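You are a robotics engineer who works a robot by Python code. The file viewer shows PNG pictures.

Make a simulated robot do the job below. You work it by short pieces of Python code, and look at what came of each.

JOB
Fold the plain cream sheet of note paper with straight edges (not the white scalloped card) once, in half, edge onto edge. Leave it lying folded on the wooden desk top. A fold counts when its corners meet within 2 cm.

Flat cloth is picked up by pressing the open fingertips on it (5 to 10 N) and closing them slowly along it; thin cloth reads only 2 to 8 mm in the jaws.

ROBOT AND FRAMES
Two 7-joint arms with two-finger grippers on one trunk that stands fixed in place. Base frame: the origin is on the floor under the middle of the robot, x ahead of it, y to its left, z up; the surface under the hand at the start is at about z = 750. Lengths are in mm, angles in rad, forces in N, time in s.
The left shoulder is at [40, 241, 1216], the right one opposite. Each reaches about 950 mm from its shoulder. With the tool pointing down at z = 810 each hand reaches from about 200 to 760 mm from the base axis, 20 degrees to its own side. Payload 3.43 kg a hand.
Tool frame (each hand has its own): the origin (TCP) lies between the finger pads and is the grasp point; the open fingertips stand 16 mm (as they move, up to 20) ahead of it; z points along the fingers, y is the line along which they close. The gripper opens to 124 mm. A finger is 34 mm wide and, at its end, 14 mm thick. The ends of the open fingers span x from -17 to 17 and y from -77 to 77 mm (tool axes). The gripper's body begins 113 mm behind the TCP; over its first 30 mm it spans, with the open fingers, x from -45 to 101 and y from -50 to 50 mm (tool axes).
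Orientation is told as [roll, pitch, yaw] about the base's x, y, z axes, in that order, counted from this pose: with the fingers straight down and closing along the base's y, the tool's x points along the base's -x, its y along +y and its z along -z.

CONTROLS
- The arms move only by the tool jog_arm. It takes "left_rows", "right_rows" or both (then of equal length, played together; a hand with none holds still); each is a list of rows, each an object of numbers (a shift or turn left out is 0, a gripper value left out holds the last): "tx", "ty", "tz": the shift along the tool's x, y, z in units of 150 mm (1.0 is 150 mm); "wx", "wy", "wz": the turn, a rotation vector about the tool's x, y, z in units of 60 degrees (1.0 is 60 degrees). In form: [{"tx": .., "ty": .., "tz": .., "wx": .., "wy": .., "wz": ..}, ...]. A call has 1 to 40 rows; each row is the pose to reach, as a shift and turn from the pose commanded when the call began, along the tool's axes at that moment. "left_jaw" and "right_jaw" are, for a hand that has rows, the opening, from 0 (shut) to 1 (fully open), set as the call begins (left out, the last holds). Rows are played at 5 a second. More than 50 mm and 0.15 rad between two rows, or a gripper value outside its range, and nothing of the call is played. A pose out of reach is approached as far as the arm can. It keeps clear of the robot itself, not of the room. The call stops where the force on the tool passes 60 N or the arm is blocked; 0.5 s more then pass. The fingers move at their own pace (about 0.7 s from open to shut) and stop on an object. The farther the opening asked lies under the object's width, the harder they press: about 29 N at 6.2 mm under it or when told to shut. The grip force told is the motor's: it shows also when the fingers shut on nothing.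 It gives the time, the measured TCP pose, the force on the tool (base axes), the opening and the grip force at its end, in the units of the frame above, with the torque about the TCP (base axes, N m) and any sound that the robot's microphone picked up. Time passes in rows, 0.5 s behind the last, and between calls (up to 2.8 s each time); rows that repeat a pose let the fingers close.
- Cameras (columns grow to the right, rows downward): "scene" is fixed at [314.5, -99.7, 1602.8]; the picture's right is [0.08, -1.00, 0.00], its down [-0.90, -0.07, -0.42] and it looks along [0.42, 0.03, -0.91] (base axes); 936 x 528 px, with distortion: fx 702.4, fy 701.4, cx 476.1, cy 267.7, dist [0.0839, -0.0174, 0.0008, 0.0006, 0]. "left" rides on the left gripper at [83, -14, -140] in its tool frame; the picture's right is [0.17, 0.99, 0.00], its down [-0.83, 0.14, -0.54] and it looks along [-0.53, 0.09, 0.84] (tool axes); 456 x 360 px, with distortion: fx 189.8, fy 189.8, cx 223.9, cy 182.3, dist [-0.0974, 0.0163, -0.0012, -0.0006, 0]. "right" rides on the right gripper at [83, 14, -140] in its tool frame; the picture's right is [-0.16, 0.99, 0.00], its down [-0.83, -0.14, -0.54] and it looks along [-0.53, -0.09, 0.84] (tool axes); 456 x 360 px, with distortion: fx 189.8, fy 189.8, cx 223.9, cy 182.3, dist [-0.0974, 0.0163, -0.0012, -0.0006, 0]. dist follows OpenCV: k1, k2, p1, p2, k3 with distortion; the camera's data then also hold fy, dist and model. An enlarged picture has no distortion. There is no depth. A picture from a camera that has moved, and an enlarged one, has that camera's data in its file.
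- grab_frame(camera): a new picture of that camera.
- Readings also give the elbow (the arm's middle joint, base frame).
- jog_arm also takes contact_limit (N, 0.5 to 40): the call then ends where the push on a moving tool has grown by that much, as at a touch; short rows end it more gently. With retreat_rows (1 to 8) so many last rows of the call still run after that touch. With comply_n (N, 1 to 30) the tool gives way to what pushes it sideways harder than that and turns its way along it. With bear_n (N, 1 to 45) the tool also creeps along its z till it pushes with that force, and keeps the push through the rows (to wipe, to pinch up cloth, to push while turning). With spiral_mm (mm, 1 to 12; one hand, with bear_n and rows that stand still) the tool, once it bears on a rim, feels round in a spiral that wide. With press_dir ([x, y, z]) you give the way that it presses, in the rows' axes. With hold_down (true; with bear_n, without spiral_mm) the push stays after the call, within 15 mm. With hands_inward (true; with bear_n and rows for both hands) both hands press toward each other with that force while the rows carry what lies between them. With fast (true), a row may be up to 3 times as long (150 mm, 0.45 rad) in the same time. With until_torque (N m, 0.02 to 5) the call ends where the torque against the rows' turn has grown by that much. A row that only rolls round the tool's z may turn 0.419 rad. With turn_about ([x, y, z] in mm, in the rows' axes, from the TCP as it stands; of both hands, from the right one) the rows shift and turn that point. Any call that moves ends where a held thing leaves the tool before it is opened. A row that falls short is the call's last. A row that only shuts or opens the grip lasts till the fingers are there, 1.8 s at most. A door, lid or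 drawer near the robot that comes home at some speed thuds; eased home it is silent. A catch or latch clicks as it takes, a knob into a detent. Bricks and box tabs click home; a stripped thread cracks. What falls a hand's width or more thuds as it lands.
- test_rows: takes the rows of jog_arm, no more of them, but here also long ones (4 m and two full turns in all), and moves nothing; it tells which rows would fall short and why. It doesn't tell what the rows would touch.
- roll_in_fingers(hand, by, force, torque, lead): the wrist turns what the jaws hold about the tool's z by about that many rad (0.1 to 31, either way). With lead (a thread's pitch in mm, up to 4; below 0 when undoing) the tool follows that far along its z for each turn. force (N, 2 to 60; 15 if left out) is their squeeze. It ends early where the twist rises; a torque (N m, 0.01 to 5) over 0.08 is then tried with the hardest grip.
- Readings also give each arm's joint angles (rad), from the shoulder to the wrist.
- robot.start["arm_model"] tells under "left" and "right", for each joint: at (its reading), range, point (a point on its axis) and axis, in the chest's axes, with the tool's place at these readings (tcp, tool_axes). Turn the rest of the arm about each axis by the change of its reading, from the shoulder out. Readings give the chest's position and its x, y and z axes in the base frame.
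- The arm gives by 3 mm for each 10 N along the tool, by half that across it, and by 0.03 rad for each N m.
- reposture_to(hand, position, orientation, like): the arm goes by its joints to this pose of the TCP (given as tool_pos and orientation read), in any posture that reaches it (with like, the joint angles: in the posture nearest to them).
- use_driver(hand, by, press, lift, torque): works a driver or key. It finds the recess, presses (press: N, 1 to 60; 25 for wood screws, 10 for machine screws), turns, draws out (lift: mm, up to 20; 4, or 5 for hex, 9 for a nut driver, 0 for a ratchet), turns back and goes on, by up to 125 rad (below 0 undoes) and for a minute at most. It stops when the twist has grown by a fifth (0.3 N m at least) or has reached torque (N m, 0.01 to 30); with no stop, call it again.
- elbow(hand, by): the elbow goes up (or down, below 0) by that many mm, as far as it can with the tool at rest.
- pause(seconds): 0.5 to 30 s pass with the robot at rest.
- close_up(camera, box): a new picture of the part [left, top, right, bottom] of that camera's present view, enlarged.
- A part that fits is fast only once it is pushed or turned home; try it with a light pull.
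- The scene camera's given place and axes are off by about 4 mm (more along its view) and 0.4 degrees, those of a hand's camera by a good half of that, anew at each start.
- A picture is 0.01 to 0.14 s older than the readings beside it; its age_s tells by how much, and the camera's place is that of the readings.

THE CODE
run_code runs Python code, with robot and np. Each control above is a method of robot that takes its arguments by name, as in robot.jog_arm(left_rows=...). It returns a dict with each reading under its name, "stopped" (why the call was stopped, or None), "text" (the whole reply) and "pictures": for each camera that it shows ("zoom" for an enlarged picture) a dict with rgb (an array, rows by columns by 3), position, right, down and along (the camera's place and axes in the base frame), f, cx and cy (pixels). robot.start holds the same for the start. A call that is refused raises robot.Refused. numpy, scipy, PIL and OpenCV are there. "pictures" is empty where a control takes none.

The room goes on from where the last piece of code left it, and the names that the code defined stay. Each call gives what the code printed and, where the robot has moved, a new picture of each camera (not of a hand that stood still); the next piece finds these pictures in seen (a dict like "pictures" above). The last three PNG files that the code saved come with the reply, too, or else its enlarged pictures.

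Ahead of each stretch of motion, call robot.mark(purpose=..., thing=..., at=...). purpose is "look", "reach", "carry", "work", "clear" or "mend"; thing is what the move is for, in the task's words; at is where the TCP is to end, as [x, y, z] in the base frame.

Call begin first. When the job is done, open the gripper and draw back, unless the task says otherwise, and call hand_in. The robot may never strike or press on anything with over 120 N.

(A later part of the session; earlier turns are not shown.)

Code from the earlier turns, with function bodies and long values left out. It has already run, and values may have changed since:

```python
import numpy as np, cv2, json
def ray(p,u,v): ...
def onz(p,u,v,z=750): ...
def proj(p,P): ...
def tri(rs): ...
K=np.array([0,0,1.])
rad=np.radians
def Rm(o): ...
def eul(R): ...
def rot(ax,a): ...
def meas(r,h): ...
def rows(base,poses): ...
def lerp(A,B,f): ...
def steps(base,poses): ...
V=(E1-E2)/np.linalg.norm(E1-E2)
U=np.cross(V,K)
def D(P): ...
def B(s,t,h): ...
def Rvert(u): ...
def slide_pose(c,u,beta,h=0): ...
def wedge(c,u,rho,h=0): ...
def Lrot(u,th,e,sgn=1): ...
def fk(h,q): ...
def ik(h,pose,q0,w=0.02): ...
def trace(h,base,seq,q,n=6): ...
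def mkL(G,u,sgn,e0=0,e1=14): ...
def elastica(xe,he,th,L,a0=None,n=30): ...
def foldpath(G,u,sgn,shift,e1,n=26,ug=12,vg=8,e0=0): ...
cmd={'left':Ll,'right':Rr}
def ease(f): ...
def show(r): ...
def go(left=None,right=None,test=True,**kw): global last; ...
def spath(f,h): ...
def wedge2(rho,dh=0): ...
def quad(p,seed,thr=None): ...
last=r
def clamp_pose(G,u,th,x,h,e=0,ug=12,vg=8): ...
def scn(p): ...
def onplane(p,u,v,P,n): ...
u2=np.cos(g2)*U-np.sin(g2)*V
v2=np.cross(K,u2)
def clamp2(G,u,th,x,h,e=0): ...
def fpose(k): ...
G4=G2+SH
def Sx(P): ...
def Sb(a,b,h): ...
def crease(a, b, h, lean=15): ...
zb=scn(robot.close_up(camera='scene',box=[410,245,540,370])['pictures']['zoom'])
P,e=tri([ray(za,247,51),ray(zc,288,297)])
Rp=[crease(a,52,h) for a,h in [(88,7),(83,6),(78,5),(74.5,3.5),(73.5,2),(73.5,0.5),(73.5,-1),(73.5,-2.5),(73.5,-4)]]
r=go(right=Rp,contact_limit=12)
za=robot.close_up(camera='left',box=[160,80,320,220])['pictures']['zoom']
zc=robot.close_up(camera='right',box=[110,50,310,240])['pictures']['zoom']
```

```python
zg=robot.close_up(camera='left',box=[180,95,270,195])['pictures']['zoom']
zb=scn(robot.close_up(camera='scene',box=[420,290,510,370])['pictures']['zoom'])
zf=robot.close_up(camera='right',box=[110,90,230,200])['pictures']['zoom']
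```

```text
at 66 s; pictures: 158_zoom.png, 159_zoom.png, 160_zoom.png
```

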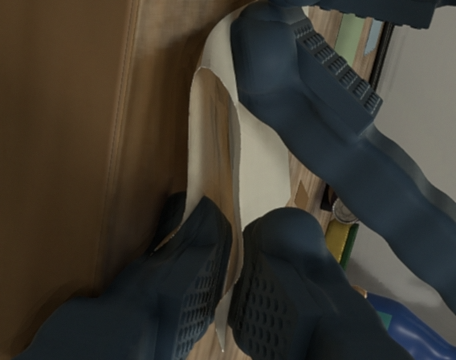

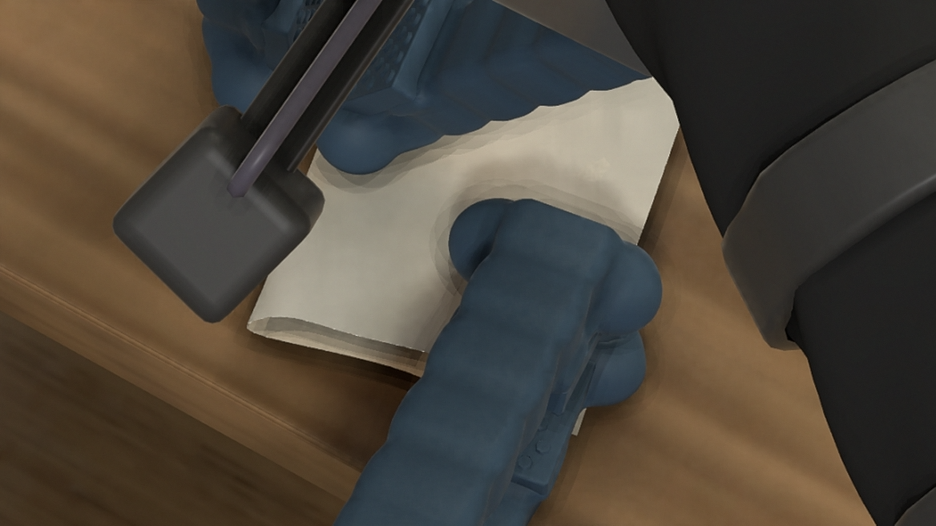

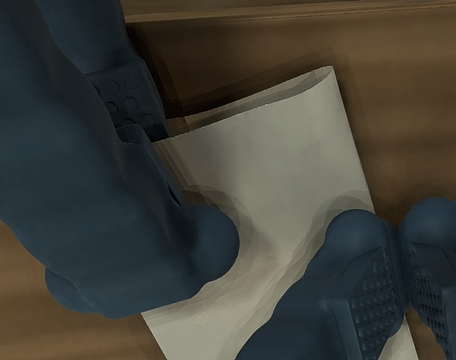

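```python
Rp=[crease(73.5,52,h) for h in (-5.5,-6.5,-6.5)]
r=go(right=Rp)
p0,Ra=cmd['left']
Lp=[(p0-v2*b+u2*a+K*h,Ra) for a,b,h in [(0,0,4),(0,0,8),(0,0,9.5),(1,2,10),(3,7,11),(5,14,12),(7,22,13),(9,31,15),(10,40,17),(10,48,19),(10,54,20)]]
robot.mark(purpose='clear',thing='corner of the cream sheet',at=Lp[-1][0].tolist())
r=go(left=Lp,left_jaw=0.09,contact_limit=12)
za=robot.close_up(camera='left',box=[160,60,320,220])['pictures']['zoom']
zb=scn(robot.close_up(camera='scene',box=[410,260,540,380])['pictures']['zoom'])
zc=robot.close_up(camera='right',box=[100,70,280,250])['pictures']['zoom']
```

```text
right max step (np.float64(1.5), 0.0)
t 66.4 stopped None
left D [33.7  20.55 19.7 ] eul [  72.36    0.29 -106.23] F [2.2, 0.9, 3.8] T [-0.01, 0.0, 0.02] gap 1.1 grip 28.9 err [ 0.8 -0.2  2.2] 0.004 q [0.213, 0.019, -0.792, 1.468, -0.6, -0.698, -0.379]
right D [65.22 83.35 19.  ] eul [ 14.95  -0.06 -17.7 ] F [-5.1, -1.9, 15.8] T [-0.08, 0.12, -0.01] gap 0.0 grip 27.5 err [-0.08  0.43  4.92] 0.002 q [0.909, 0.065, -0.759, 0.923, 1.316, -1.731, 1.37]
left max step (np.float64(9.433981132056658), 0.0)
t 69.9 stopped None
left D [-21.02   2.32  37.2 ] eul [  72.19    0.46 -106.23] F [0.2, -0.3, 0.4] T [0.0, -0.01, -0.02] gap 11.3 grip 0.1 err [-2.03 -0.58 -0.3 ] 0.005 q [0.086, 0.068, -0.813, 1.682, -0.564, -0.799, -0.433]
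right D [66.61 83.45 19.5 ] eul [ 14.95  -0.17 -17.7 ] F [-4.1, -0.5, 13.2] T [-0.08, 0.09, -0.03] gap 0.0 grip 27.0 err [ 1.22 -0.07  5.42] 0.003 q [0.909, 0.065, -0.759, 0.922, 1.316, -1.73, 1.368]
at 70 s; pictures: scene, left, 165_zoom.png, 166_zoom.png, 167_zoom.png
```

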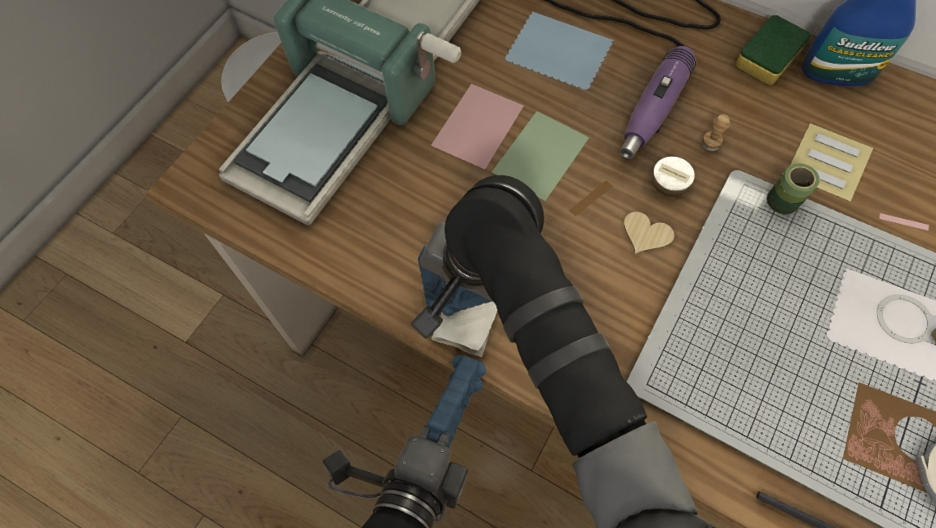

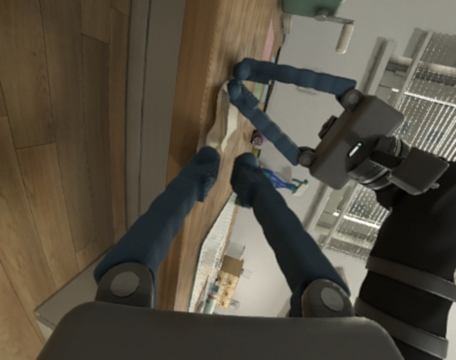

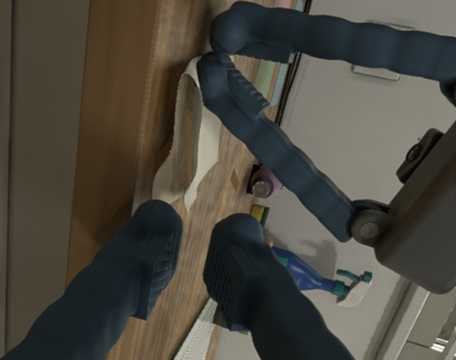

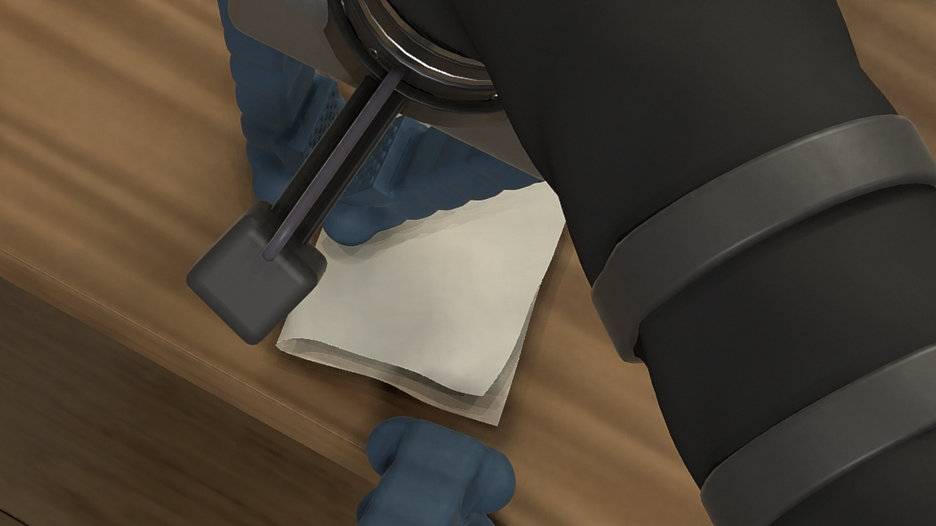

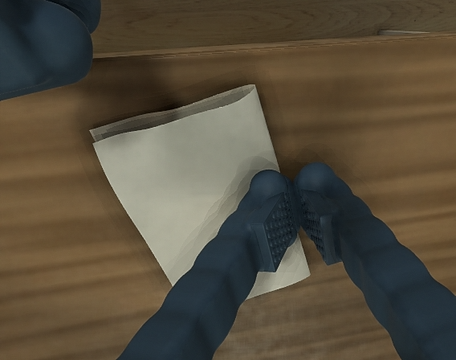

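```python
P,e=tri([ray(za,188,210),ray(zb,482,396),ray(zc,93,143)]);print('top near',Sx(P),e)
P,e=tri([ray(zb,497,426),ray(zc,89,130)]);print('bottom near',Sx(P),e)
P,e=tri([ray(za,186,72),ray(zb,276,346),ray(zc,255,85)]);print('fold near',Sx(P),e)
print('fold far',Sx(onz(zc,310,275,751)),Sx(onz(zc,310,275,754)),'mid',Sx(onz(zc,280,170,751)))
for q in [(179,85),(174,110),(172,145),(160,172),(153,195)]: print('bottom rim',Sx(onplane(za,*q,G4,v2)))
for q in [(196,85),(201,110),(198,145),(195,175),(185,197)]: print('top rim',Sx(onplane(za,*q,G4,v2)))
pR,RR=meas(last,'right');print(Sx(pR+RR@np.array([0,-7.5,10.5])))
zg=robot.close_up(camera='left',box=[185,70,265,165])['pictures']['zoom']
```

```text
top near [134.61   0.32  20.15] [np.float64(2.8608367851469074), np.float64(2.0210402950759003), np.float64(1.442349764244831)]
bottom near [141.33  -0.78  -0.71] [np.float64(0.877726241637374), np.float64(0.8777262416374045)]
fold near [72.91 -5.58 10.75] [np.float64(1.9381212513460084), np.float64(1.8926020906280714), np.float64(0.6471046527663298)]
fold far [ 64.3  102.79   2.  ] [ 64.81 100.22   5.  ] mid [68.93 34.82  2.  ]
bottom rim [76.95 -0.    7.15]
bottom rim [87.36  0.    6.46]
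bottom rim [102.51  -0.     7.83]
bottom rim [116.41  -0.     3.73]
bottom rim [128.73  -0.     1.65]
top rim [75.51 -0.   14.71]
top rim [84.82 -0.   18.75]
top rim [99.67 -0.   20.13]
top rim [113.47  -0.    21.2 ]
top rim [125.31  -0.    18.17]
[73.2  53.23  7.42]
at 70 s; pictures: 169_zoom.png
```

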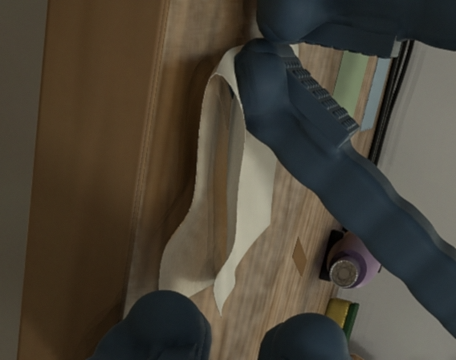

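```python
Rp=[crease(a,b,h,l) for a,b,h,l in [(73.5,52,-2,15),(73.5,52,3,15),(74,50,10,15),(75,44,17,14),(76,34,21,12),(77,24,23,11),(77.5,17,23,10),(77.5,14,22,10)]]
robot.mark(purpose='work',thing='crease the near end of the fold',at=crease(76,14,0,10)[0].tolist())
r=go(right=Rp)
za=robot.close_up(camera='left',box=[175,60,285,175])['pictures']['zoom']
zb=scn(robot.close_up(camera='scene',box=[410,260,540,380])['pictures']['zoom'])
zc=robot.close_up(camera='right',box=[110,100,290,280])['pictures']['zoom']
```

```text
right max step (np.float64(10.723330049611244), 0.034906585039886556)
t 71.9 stopped None
left D [-20.61   2.62  36.9 ] eul [  72.19    0.46 -106.23] F [-0.4, -0.2, 0.0] T [-0.05, 0.01, -0.04] gap 11.3 grip 0.1 err [-1.53 -0.48 -0.6 ] 0.005 q [0.086, 0.068, -0.813, 1.682, -0.565, -0.799, -0.433]
right D [29.   75.62 42.3 ] eul [  9.97  -0.11 -17.82] F [0.9, -0.2, 0.1] T [-0.02, -0.03, 0.02] gap 0.0 grip 26.9 err [ 0.91 -0.06  0.16] 0.002 q [0.876, 0.086, -0.799, 1.127, 1.374, -1.953, 1.627]
at 72 s; pictures: scene, right, 172_zoom.png, 173_zoom.png, 174_zoom.png
```

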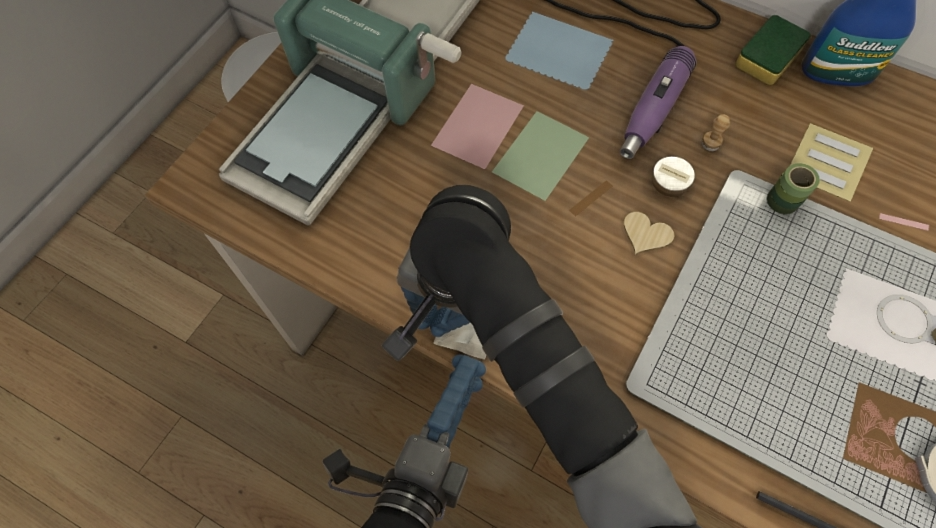

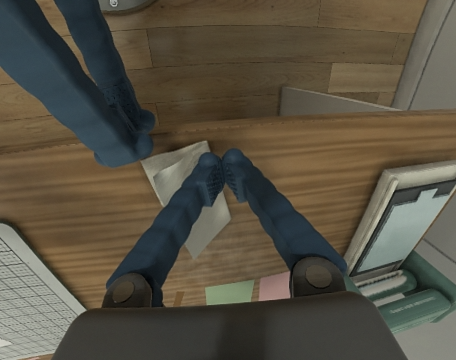

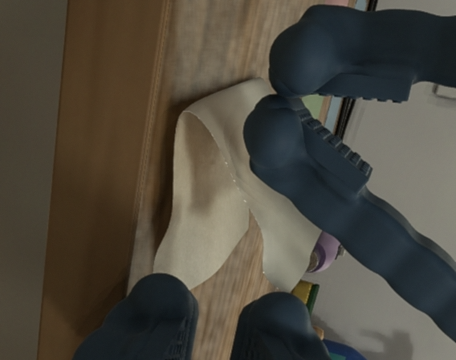

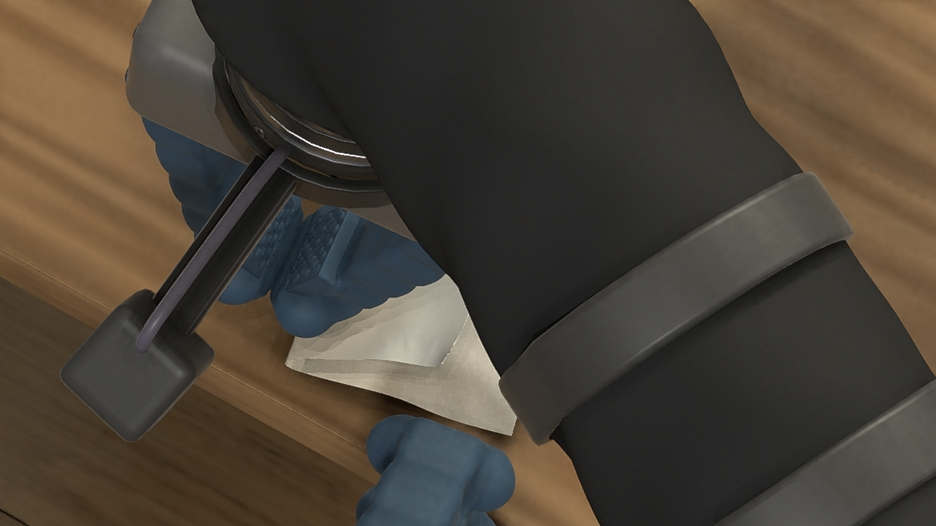

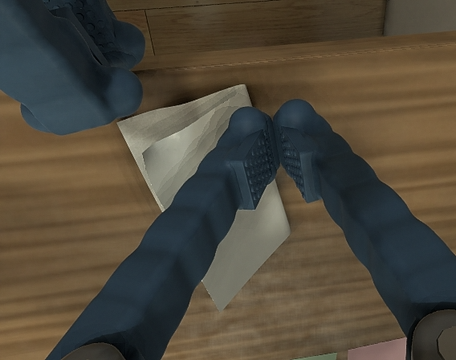

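```python
Fn,e=tri([ray(za,184,111),ray(zb,286,365),ray(zc,245,85)]);print('fold near',Sx(Fn),e)
Ff,e=tri([ray(za,265,79),ray(zc,290,234)]);print('fold far',Sx(Ff),e,Sx(onz(zc,290,234,751)))
P,e=tri([ray(za,263,275),ray(zb,440,366),ray(zc,142,153)]);print('top near',Sx(P),e)
P,e=tri([ray(zb,512,435),ray(zc,116,122)]);print('bottom near',Sx(P),e)
for h in (780,790,795): print('top far',Sx(onz(zc,220,309,h)))
pR,RR=meas(last,'right');print(Sx(pR+RR@np.array([0,-7.5,10.5])))
```

```text
fold near [77.55 -7.35  5.73] [np.float64(1.2763592068776846), np.float64(1.3730917878451587), np.float64(0.31296393080720286)]
fold far [68.97 99.78  5.4 ] [np.float64(1.4682577745815404), np.float64(1.4682577745814602)] [ 70.23 102.77   2.  ]
top near [124.61  -0.54  39.84] [np.float64(3.1005329068470604), np.float64(1.4162918590704061), np.float64(2.8293785231370565)]
bottom near [146.6   -0.9   -0.19] [np.float64(0.0056362723805789714), np.float64(0.005636272380419436)]
top far [124.85 122.6   31.  ]
top far [121.94 109.89  41.  ]
top far [120.48 103.53  46.  ]
[77.28 14.9  30.66]
at 72 s; pictures: none, as the robot has not moved
```

```python
v3=rot(K,rad(4.5))@v2; u3=np.cross(v3,K); F0=Sb(77.0,-7,0)
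def S3(P): q=np.array(P)-F0; return np.array([q@u3,q@v3,q[2]])
def cr(a,b,h,lean=12):
    R=rot(v3,rad(lean))@Rvert(u3); return (F0+a*u3+b*v3+K*(h+8.5)-R@np.array([0,-7.5,10.5]),R)
print(S3(pR+RR@np.array([0,-7.5,10.5])))
Rp=[cr(a,b,h) for a,b,h in [(4,19,19),(6,15,14),(6,13,9),(5,12,5),(4.5,12,1.5),(4.5,12,-1.5),(4.5,12,-4.5),(4.5,12,-7.5),(4.5,12,-7.5),(4.5,12,-7.5)]]
r=go(right=Rp,contact_limit=35)
pR,RR=meas(last,'right');print(S3(pR+RR@np.array([0,-7.5,10.5])))
za=robot.close_up(camera='left',box=[175,60,285,175])['pictures']['zoom']
zb=scn(robot.close_up(camera='scene',box=[410,260,540,380])['pictures']['zoom'])
zc=robot.close_up(camera='right',box=[110,100,290,280])['pictures']['zoom']
```

```text
[ 2.   21.82 30.66]
right max step (np.float64(6.708203932499413), 0.08594385381308248)
t 74.2 stopped None
left D [-20.93   2.36  37.3 ] eul [  72.19    0.46 -106.23] F [-0.2, 0.4, -0.1] T [0.01, -0.04, 0.02] gap 11.3 grip 0.1 err [-1.93 -0.58 -0.2 ] 0.005 q [0.086, 0.068, -0.813, 1.682, -0.565, -0.799, -0.433]
right D [20.29 71.34 18.  ] eul [ 12.2   -0.23 -13.29] F [-2.8, -2.4, 16.8] T [-0.11, 0.09, 0.0] gap 0.0 grip 27.3 err [0.92 0.27 5.17] 0.005 q [0.827, 0.106, -0.796, 1.147, 1.354, -1.88, 1.496]
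[ 3.98 12.88  6.15]
at 74 s; pictures: scene, right, 178_zoom.png, 179_zoom.png, 180_zoom.png
```

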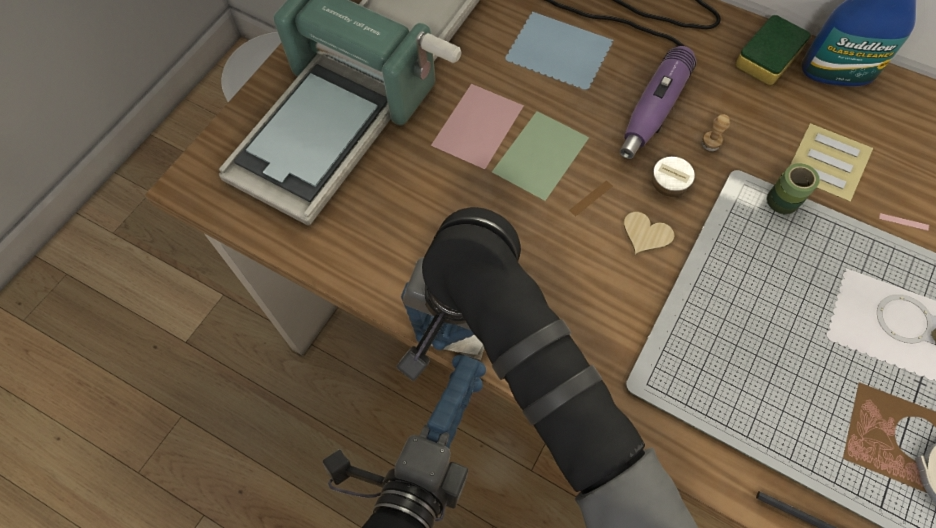

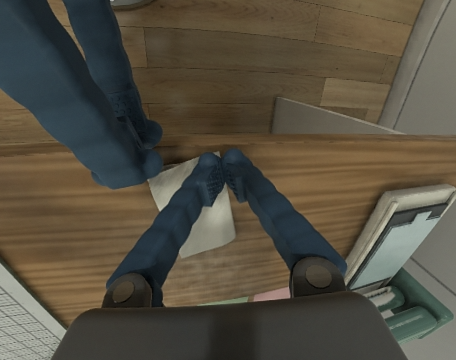

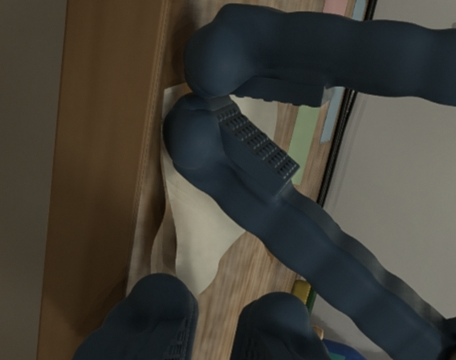

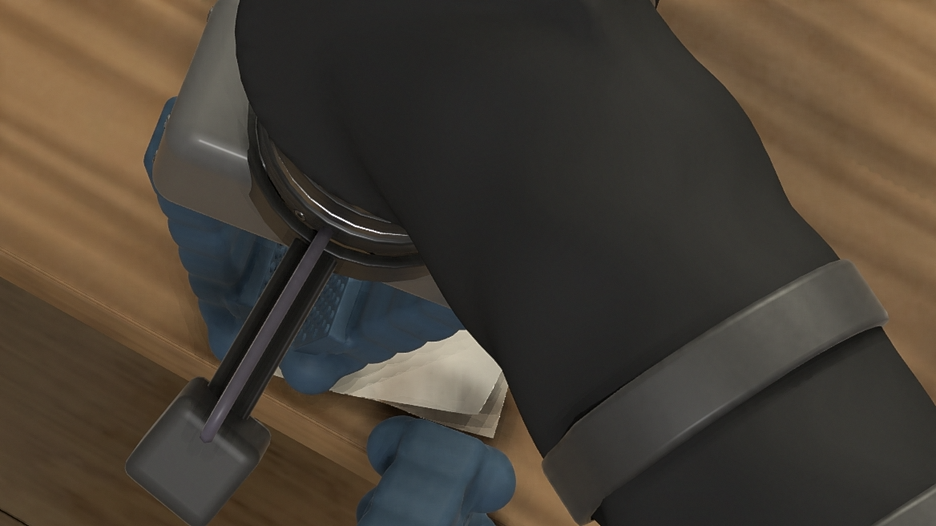

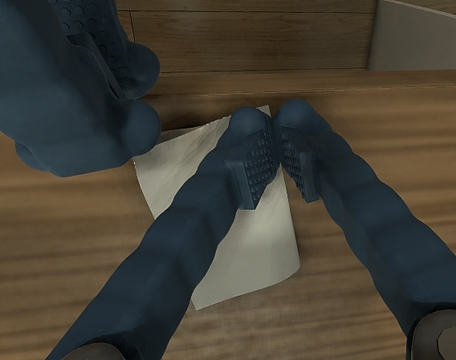

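```python
print('fold near',S3(onz(zc,268,105,750)),S3(onz(zb,275,377,750)),S3(tri([ray(zb,275,377),ray(zc,268,105),ray(za,164,90)])[0]))
for h in (750,755,760): print(h,'fold',[S3(onz(zc,*q,h)) for q in [(285,180),(293,225),(299,265),(196,309)]])
P,e=tri([ray(za,275,92),ray(zc,299,265)]);print('fold far',S3(P),e)
P,e=tri([ray(za,198,294),ray(zb,478,414),ray(zc,134,160)]);print('top near',S3(P),e)
print('bottom near',S3(onz(zb,493,438,749.5)))
```

```text
fold near [-3.22 -2.46  1.  ] [-0.86 -4.11  1.  ] [-3.24 -2.52 -0.33]
750 fold [array([-4.59, 42.45,  1.  ]), array([-4.33, 75.6 ,  1.  ]), array([ -3.34, 110.29,   1.  ]), array([ 67.93, 123.44,   1.  ])]
755 fold [array([-3.97, 38.89,  6.  ]), array([-3.71, 70.99,  6.  ]), array([ -2.75, 104.58,   6.  ]), array([ 66.25, 117.31,   6.  ])]
760 fold [array([-3.35, 35.33, 11.  ]), array([-3.1 , 66.38, 11.  ]), array([-2.17, 98.88, 11.  ]), array([ 64.58, 111.19,  11.  ])]
fold far [ 0.   93.47 14.89] [np.float64(1.7817994390997876), np.float64(1.7817994390997058)]
top near [58.99 -0.59 18.49] [np.float64(1.84570190875812), np.float64(2.0499836632005866), np.float64(0.6376703477523571)]
bottom near [64.99 -2.13  0.5 ]
at 74 s; pictures: none, as the robot has not moved
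```

```python
def dab(a0,b0,a1,b1,hp=-8,lift=8,lean=12):
    return [cr(a0,b0,0,lean),cr(a0+(a1-a0)*.2,b0+(b1-b0)*.2,lift*.8,lean),cr(a0+(a1-a0)*.7,b0+(b1-b0)*.7,lift,lean),cr(a1,b1,lift*.55,lean),cr(a1,b1,0,lean),cr(a1,b1,hp/2,lean),cr(a1,b1,hp,lean),cr(a1,b1,hp,lean)]
Rp=dab(4.5,12,2,33)+dab(2,33,2,56)
robot.mark(purpose='work',thing='crease along the fold',at=cr(2,92,0)[0].tolist())
r=go(right=Rp,contact_limit=38)
pR,RR=meas(last,'right');print(S3(pR+RR@np.array([0,-7.5,10.5])))
za=robot.close_up(camera='left',box=[175,60,285,175])['pictures']['zoom']
zb=scn(robot.close_up(camera='scene',box=[410,260,540,380])['pictures']['zoom'])
zc=robot.close_up(camera='right',box=[110,70,290,250])['pictures']['zoom']
```

```text
right max step (np.float64(11.610770861575002), 0.0)
t 78.8 stopped None
left D [-21.02   2.32  37.4 ] eul [  72.19    0.46 -106.23] F [0.4, -0.6, 0.8] T [0.0, 0.0, 0.0] gap 11.3 grip 0.0 err [-2.03 -0.58 -0.1 ] 0.005 q [0.086, 0.068, -0.813, 1.682, -0.565, -0.799, -0.433]
right D [64.15 83.51 18.8 ] eul [ 12.26  -0.17 -13.12] F [-4.8, -2.5, 16.7] T [-0.1, 0.2, -0.03] gap 0.0 grip 27.2 err [2.43 0.45 6.47] 0.006 q [0.935, 0.035, -0.771, 0.869, 1.318, -1.773, 1.312]
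[ 0.95 58.31  6.95]
at 79 s; pictures: scene, right, 184_zoom.png, 185_zoom.png, 186_zoom.png
```

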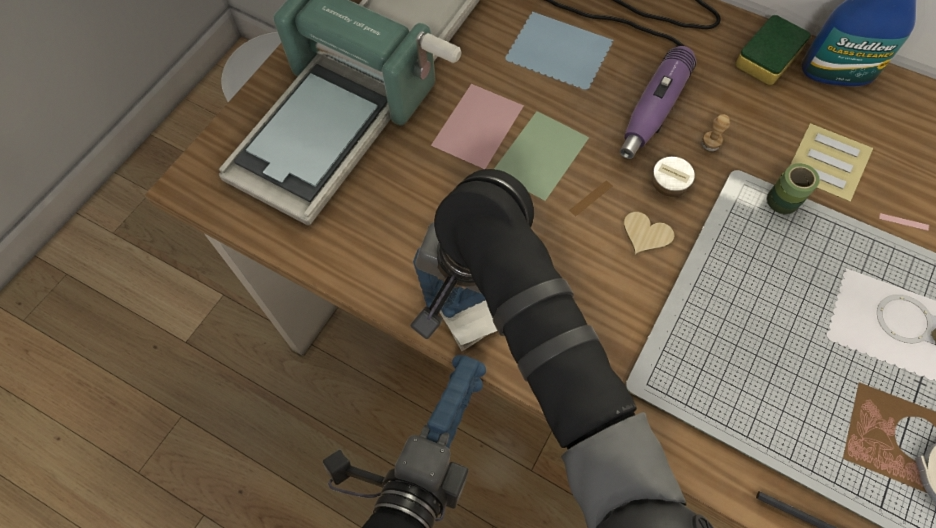

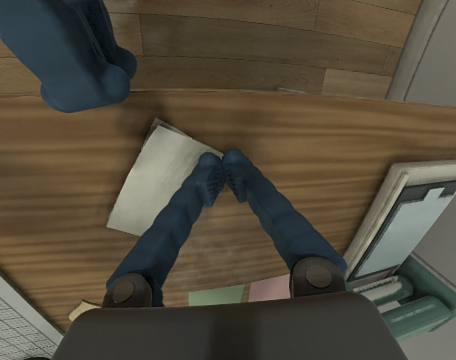

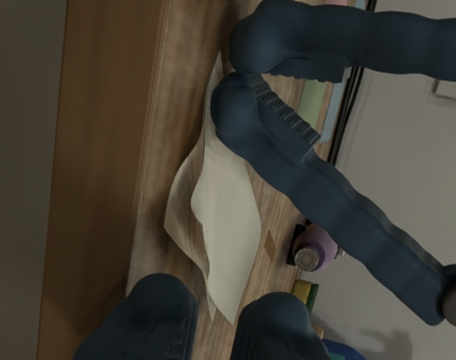

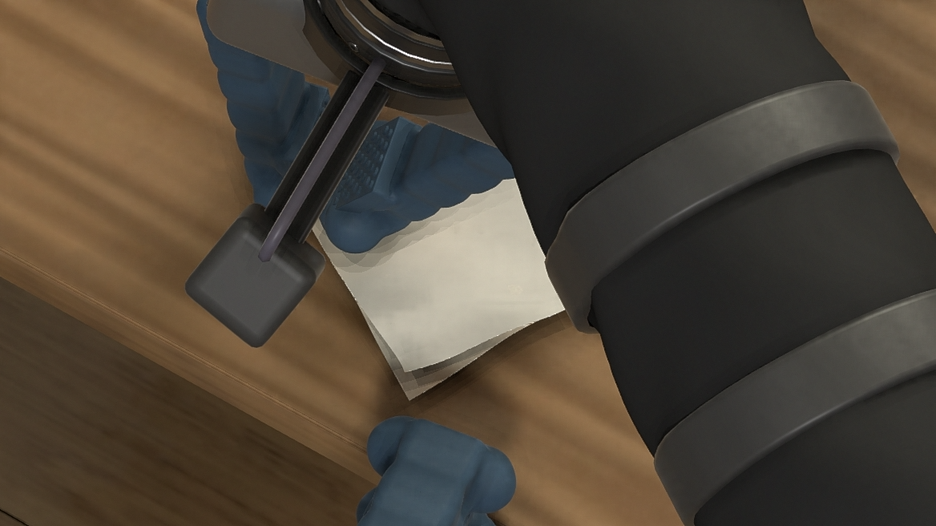

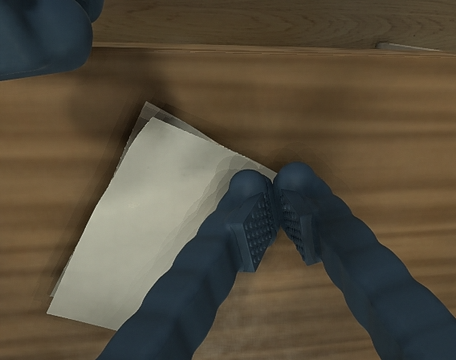

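```python
for n,a,b,c in [('bottom near',(163,226),(410,400),(147,101)),('top near',(190,203),(405,372),(153,117))]:
    P,e=tri([ray(za,*a),ray(zb,*b),ray(zc,*c)]);print(n,D(P),e)
P,e=tri([ray(za,235,325),ray(zc,48,313)]);print('top far',D(P),e)
P,e=tri([ray(za,212,320),ray(zc,49,296)]);print('bottom far',D(P),e)
for h in (750,755): print(h,[D(onz(zc,*q,h)) for q in [(277,173),(230,150),(115,330)]],D(onz(zb,314,228,h)),D(onz(za,221,52,h)))
print('finger',D(pR+RR@np.array([0,-7.5,10.5])))
zf=robot.close_up(camera='right',box=[150,130,290,270])['pictures']['zoom']
zg=robot.close_up(camera='left',box=[195,60,275,170])['pictures']['zoom']
```

```text
bottom near [17.12 31.16  2.34] [np.float64(1.4885501112748665), np.float64(1.4174393414211814), np.float64(0.08730091847094422)]
top near [22.08 36.29  8.77] [np.float64(5.196657985764415), np.float64(2.225625527463582), np.float64(3.05406058938533)]
top far [105.27 -22.21  19.96] [np.float64(0.24092506027780103), np.float64(0.2409250602775627)]
bottom far [105.32 -24.22   7.82] [np.float64(1.3788334611024784), np.float64(1.3788334611026951)]
750 [array([50.98, 85.38,  1.  ]), array([38.84, 63.37,  1.  ]), array([139.25,  -3.47,   1.  ])] [49.22 81.54  1.  ] [53.14 90.86  1.  ]
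755 [array([48.93, 84.25,  6.  ]), array([37.18, 62.95,  6.  ]), array([134.37,  -1.76,   6.  ])] [47.65 80.33  6.  ] [36.17 88.88  6.  ]
finger [65.24 78.53  6.95]
at 79 s; pictures: 188_zoom.png, 189_zoom.png
```

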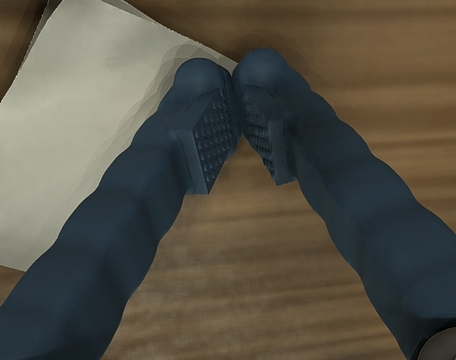

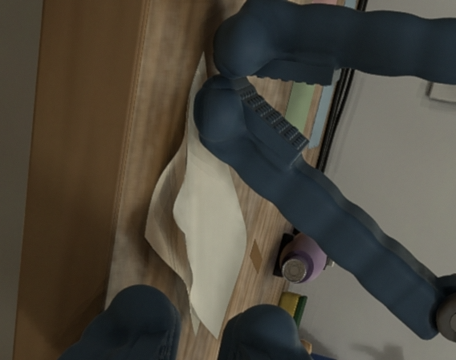

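```python
def hold(s,t,h,e=24):
    R=Lrot(u2,np.pi,rad(e),1); return (B(s,t,h)-R@np.array([0,-7.5,10.5]),R)
A=cmd['left']; Hh=hold(42,27,27)
Lp=[]
for k in range(1,8):
    p,R=lerp(A,Hh,ease(k/7)); Lp.append((p+K*6*np.sin(np.pi*k/7),R))
Lp+=[hold(42,27,h) for h in (22,17,13,10,7.5,5.5,5.5)]
robot.mark(purpose='mend',thing='hold the folded cream sheet still',at=Lp[-1][0].tolist())
r=go(left=Lp,left_jaw=0.0,contact_limit=22)
za=robot.close_up(camera='left',box=[165,80,305,220])['pictures']['zoom']
zb=scn(robot.close_up(camera='scene',box=[410,260,540,380])['pictures']['zoom'])
zc=robot.close_up(camera='right',box=[90,70,290,270])['pictures']['zoom']
```

```text
left max step (np.float64(12.63320584704219), 0.023585091192439317)
t 82.9 stopped None
left D [34.04 24.79 18.8 ] eul [  66.18    0.17 -107.83] F [0.6, 1.2, 5.0] T [0.01, -0.03, -0.01] gap 0.0 grip 24.7 err [-1.91 -0.64  2.18] 0.004 q [0.257, 0.045, -0.799, 1.517, -0.307, -0.81, -0.546]
right D [64.25 83.78 18.8 ] eul [ 12.26  -0.17 -13.12] F [-3.3, -2.3, 16.8] T [-0.08, 0.16, 0.01] gap 0.0 grip 27.1 err [2.63 0.65 6.47] 0.006 q [0.937, 0.035, -0.771, 0.867, 1.318, -1.773, 1.311]
at 83 s; pictures: scene, left, 192_zoom.png, 193_zoom.png, 194_zoom.png
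```

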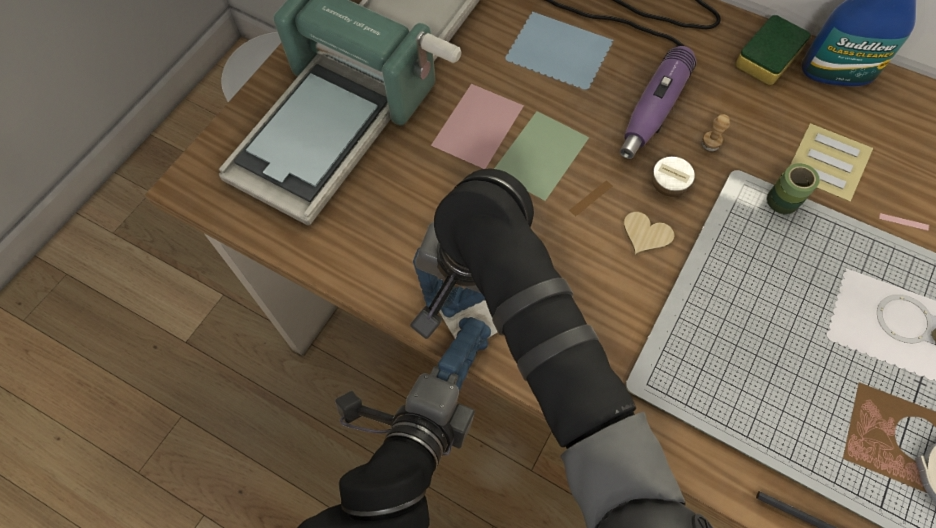

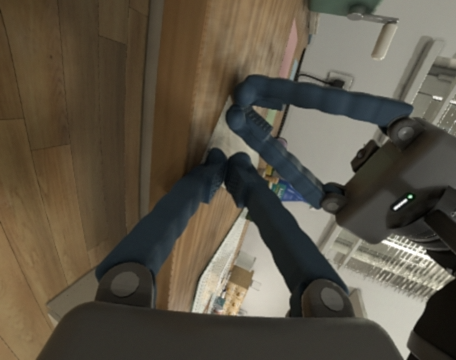

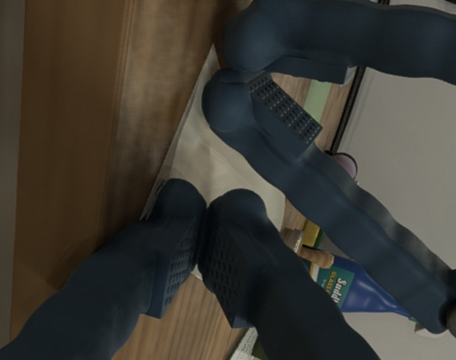

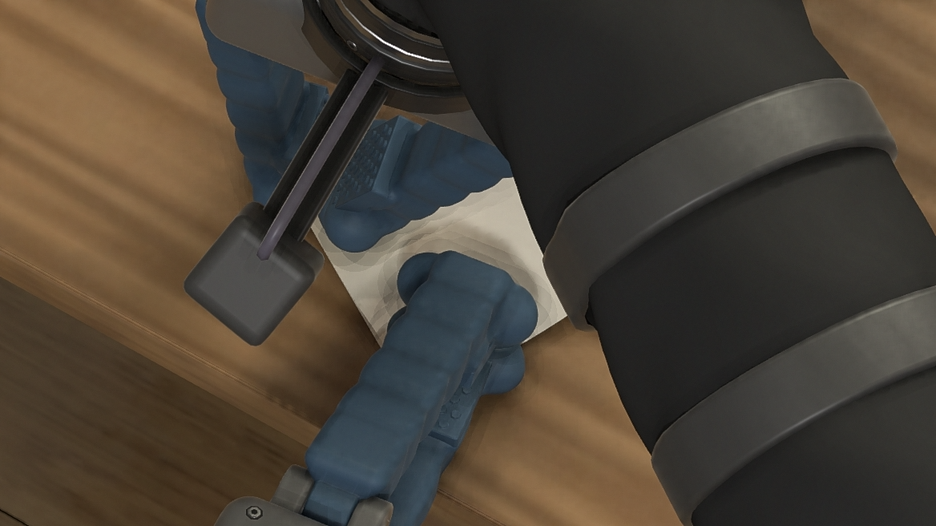

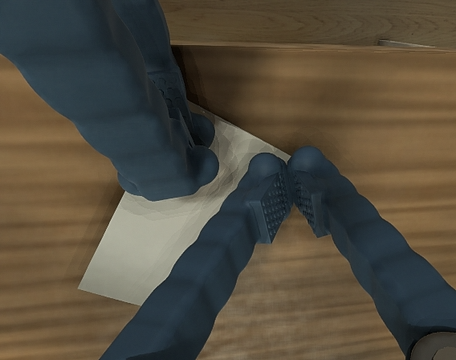

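```python
print([D(onz(zc,*q,751)) for q in [(78,289),(124,192),(140,305),(190,100),(290,155)]])
v3=0.848*U-0.53*V; v3/=np.linalg.norm(v3); u3=np.cross(v3,K); F0=B(54,90,0)
A=cmd['right']; T=cr(4,40,16,14)
up=(A[0]+K*16,A[1])
Rp=[(A[0]+K*7,A[1]),up]
for k in range(1,10):
    p,R=lerp(up,T,ease(k/9)); Rp.append((p+K*5*np.sin(np.pi*k/9),R))
print(robot.test_rows(right_rows=rows(A,Rp+[cr(4,40,-8,14),cr(4,98,-8,14),cr(4,10,-8,14)]))['text'])
robot.mark(purpose='work',thing='crease along the fold',at=cr(4,96,0,14)[0].tolist())
r=go(right=Rp)
za=robot.close_up(camera='left',box=[165,80,305,220])['pictures']['zoom']
zb=scn(robot.close_up(camera='scene',box=[410,250,540,370])['pictures']['zoom'])
zc=robot.close_up(camera='right',box=[110,70,290,250])['pictures']['zoom']
```

```text
[array([127.02, -38.65,   2.  ]), array([65.89, -0.71,  2.  ]), array([146.33,  -8.71,   2.  ]), array([20.84, 37.06,  2.  ]), array([50.18, 84.99,  2.  ])]
every row is in reach
right max step (np.float64(9.0), 0.12673663332805657)
t 85.5 stopped None
left D [34.18 24.74 18.8 ] eul [  66.18    0.17 -107.83] F [-0.2, 1.1, 6.7] T [0.0, 0.0, 0.01] gap 0.0 grip 25.3 err [-1.81 -0.74  2.18] 0.004 q [0.257, 0.045, -0.799, 1.518, -0.305, -0.812, -0.546]
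right D [88.26 70.15 35.3 ] eul [ 13.81   0.17 -56.84] F [-0.6, 0.1, 0.2] T [-0.03, -0.01, -0.01] gap 0.0 grip 26.8 err [ 0.26  0.68 -1.2 ] 0.005 q [0.871, 0.077, -0.723, 1.054, 1.143, -1.789, 2.121]
at 85 s; pictures: scene, right, 199_zoom.png, 200_zoom.png, 201_zoom.png
```

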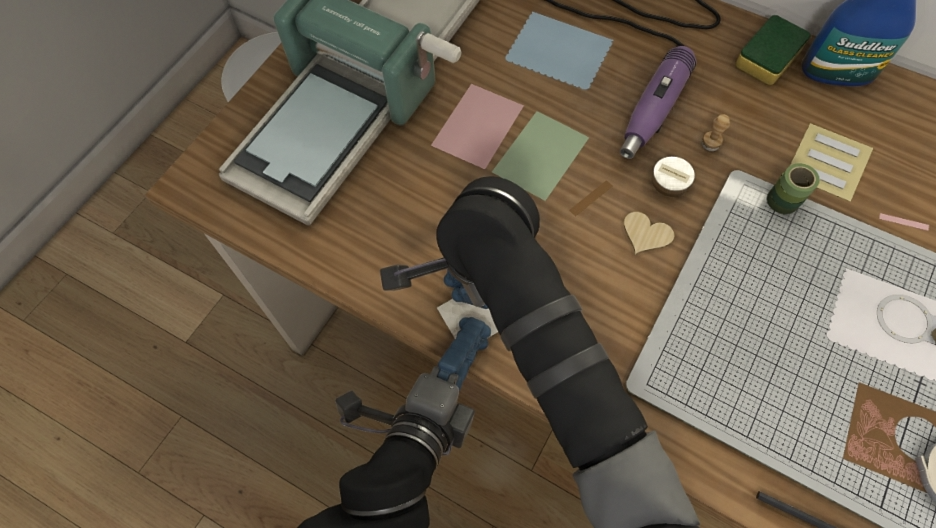

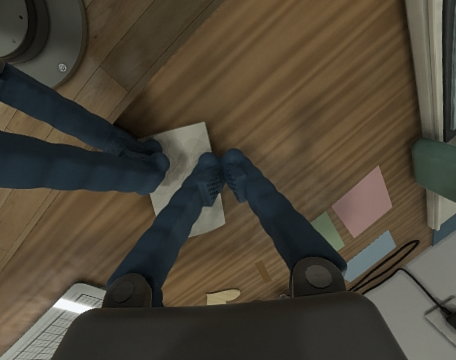

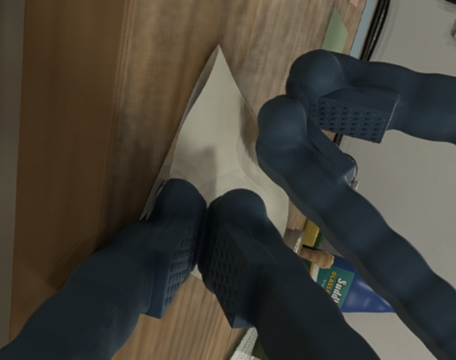

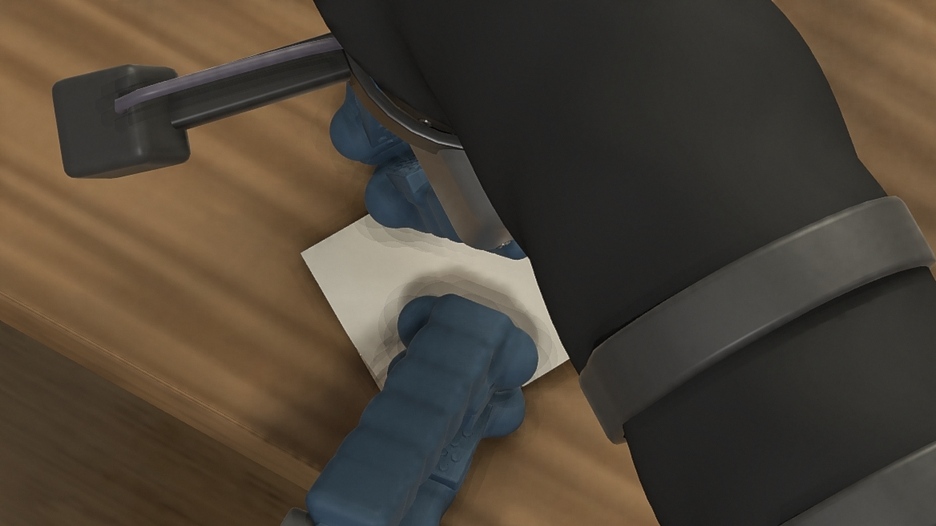

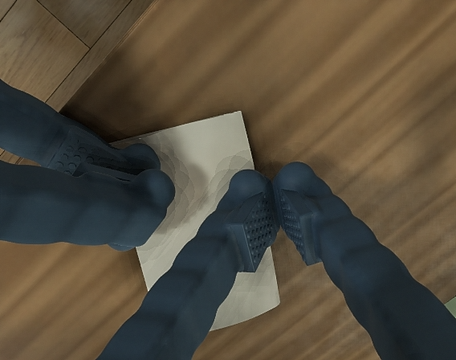

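```python
Fn,e=tri([ray(za,219,44),ray(zb,301,254),ray(zc,241,111)]);print('fold near',S3(Fn),e)
for h in (751,755,760): print(h,[S3(onz(zc,*q,h)) for q in [(241,111),(254,168),(271,250),(279,300),(212,330),(108,144),(146,283)]],S3(onz(zb,369,214,h)))
pR,RR=meas(last,'right');print(S3(pR+RR@np.array([0,-7.5,10.5])))
```

```text
fold near [ 2.01 -0.95  3.05] [np.float64(2.0115042086417096), np.float64(1.4576271549576811), np.float64(0.7119959239930387)]
751 [array([ 2.3, -0.1,  2. ]), array([ 1.95, 29.3 ,  2.  ]), array([ 2.31, 82.29,  2.  ]), array([  4.11, 122.7 ,   2.  ]), array([ 51.06, 131.14,   2.  ]), array([64.66,  0.9 ,  2.  ]), array([76.01, 80.88,  2.  ])] [ 1.36 23.25  2.  ]
755 [array([ 2.71, -1.06,  6.  ]), array([ 2.37, 27.66,  6.  ]), array([ 2.72, 79.41,  6.  ]), array([  4.47, 118.89,   6.  ]), array([ 50.33, 127.13,   6.  ]), array([63.62, -0.09,  6.  ]), array([74.71, 78.04,  6.  ])] [ 2.89 22.58  6.  ]
760 [array([ 3.22, -2.26, 11.  ]), array([ 2.88, 25.61, 11.  ]), array([ 3.22, 75.82, 11.  ]), array([  4.93, 114.12,  11.  ]), array([ 49.42, 122.12,  11.  ]), array([62.32, -1.32, 11.  ]), array([73.07, 74.49, 11.  ])] [ 4.8  21.76 11.  ]
[ 3.46 39.55 23.31]
at 85 s; pictures: none, as the robot has not moved
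```

```python
def down(a,b,hp=-8.5,lean=14): return [cr(a,b,h,lean) for h in (5,0,hp/2,hp,hp)]
def hop(a0,b0,a1,b1,lift=14,lean=14):
    return [cr(a0,b0,0,lean),cr(a0,b0+(b1-b0)*.08,lift*.7,lean),cr((a0+a1)/2,(b0+b1)/2,lift,lean),cr(a1,b0+(b1-b0)*.92,lift*.8,lean)]
Rp=[cr(6,38,11,14)]+down(7,37)+hop(7,37,7,57)+down(7,57)
r=go(right=Rp,contact_limit=38)
pR,RR=meas(last,'right');print(S3(pR+RR@np.array([0,-7.5,10.5])))
za=robot.close_up(camera='left',box=[165,80,305,220])['pictures']['zoom']
zc=robot.close_up(camera='right',box=[110,70,290,250])['pictures']['zoom']
print([S3(onz(zc,*map(float,q),751)) for q in quad(zc,(215,130))])
```

```text
right max step (np.float64(9.929753269845083), 1.9955414629261469e-16)
t 89.4 stopped None
left D [34.27 24.79 18.8 ] eul [  66.29    0.17 -107.72] F [0.9, 0.9, 4.6] T [0.0, -0.04, 0.0] gap 0.0 grip 24.2 err [-1.71 -0.74  2.18] 0.006 q [0.258, 0.045, -0.799, 1.515, -0.309, -0.81, -0.546]
right D [100.82  56.69  19.6 ] eul [ 14.09   0.06 -56.72] F [-6.1, -2.6, 17.3] T [-0.11, 0.13, 0.02] gap 0.0 grip 27.5 err [-0.79 -0.93  7.6 ] 0.005 q [0.866, 0.086, -0.712, 1.002, 1.117, -1.724, 2.047]
[ 8.15 57.37  7.59]
[array([ 2.97, -0.78,  2.  ]), array([38.74,  0.45,  2.  ]), array([33.73, 16.24,  2.  ]), array([24.87, 25.73,  2.  ]), array([25.92, 36.72,  2.  ]), array([24.27, 37.67,  2.  ]), array([30.47, 44.84,  2.  ]), array([40.63, 48.41,  2.  ]), array([47.52, 47.47,  2.  ]), array([53.93, 51.07,  2.  ]), array([62.23, 49.1 ,  2.  ]), array([70.5 , 54.97,  2.  ]), array([71.81, 87.5 ,  2.  ]), array([60.84, 81.25,  2.  ]), array([33.18, 56.81,  2.  ]), array([30.87, 51.83,  2.  ]), array([34.68, 49.6 ,  2.  ]), array([19.89, 37.31,  2.  ]), array([14.24, 37.8 ,  2.  ]), array([ 9.3 , 35.05,  2.  ]), array([ 2.29, 36.35,  2.  ])]
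at 89 s; pictures: scene, right, 205_zoom.png, 206_zoom.png
```

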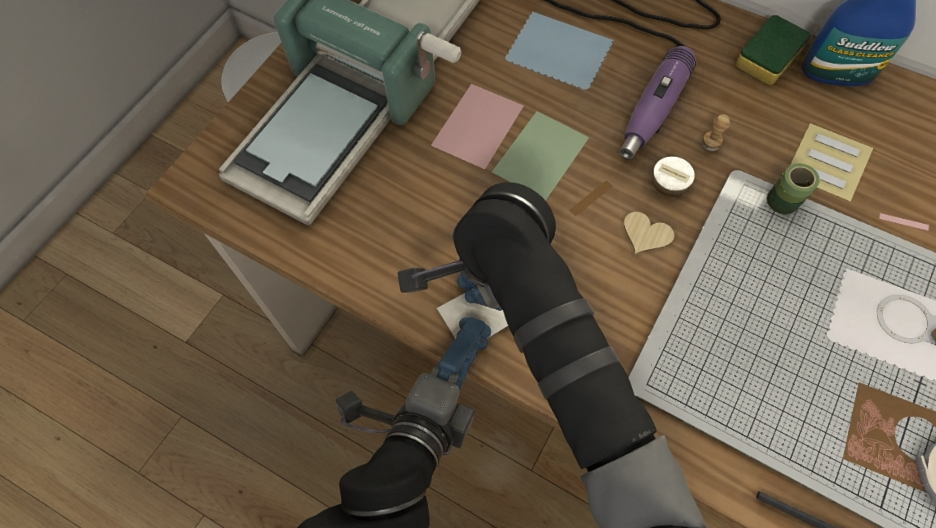

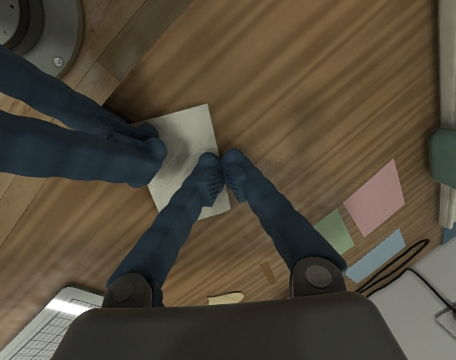

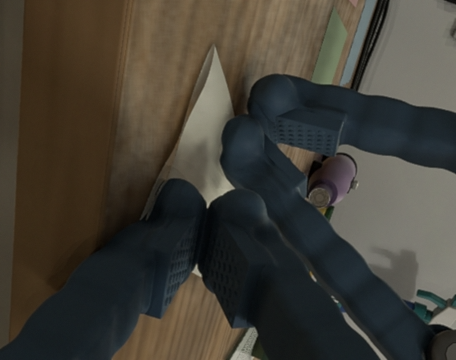

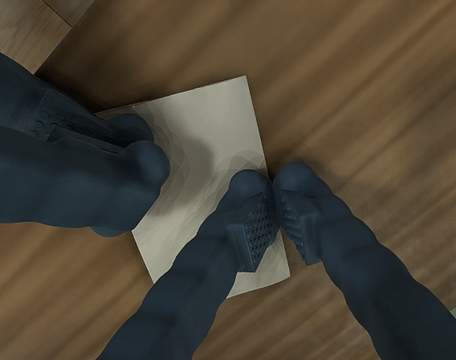

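```python
print([S3(onz(zc,*q,751)) for q in [(246,75),(267,170),(290,277),(228,298)]])
Rp=hop(7,57,6.5,77,13)+down(6.5,77)+hop(6.5,77,6.5,96,13)+down(6.5,96)
r=go(right=Rp,contact_limit=38)
pR,RR=meas(last,'right');print(S3(pR+RR@np.array([0,-7.5,10.5])))
za=robot.close_up(camera='left',box=[165,80,305,220])['pictures']['zoom']
zb=scn(robot.close_up(camera='scene',box=[410,250,540,370])['pictures']['zoom'])
zc=robot.close_up(camera='right',box=[110,50,290,230])['pictures']['zoom']
```

```text
[array([ 2.48, -1.07,  2.  ]), array([ 1.42, 42.24,  2.  ]), array([  0.13, 110.56,   2.  ]), array([ 37.61, 112.58,   2.  ])]
right max step (np.float64(9.26458309909294), 0.0)
t 94.5 stopped None
left D [34.31 24.69 18.8 ] eul [  66.29    0.17 -107.83] F [1.5, 1.1, 6.1] T [0.02, -0.04, 0.0] gap 0.0 grip 24.8 err [-1.71 -0.84  2.18] 0.006 q [0.257, 0.045, -0.799, 1.515, -0.309, -0.81, -0.546]
right D [134.88  39.25  18.7 ] eul [ 14.09   0.17 -56.72] F [-5.1, -1.3, 14.5] T [-0.07, 0.1, 0.0] gap 0.0 grip 27.1 err [1.05 1.3  6.7 ] 0.006 q [0.913, 0.094, -0.677, 0.883, 1.115, -1.669, 1.929]
[ 4.89 95.47  6.69]
at 95 s; pictures: scene, right, 210_zoom.png, 211_zoom.png, 212_zoom.png
```

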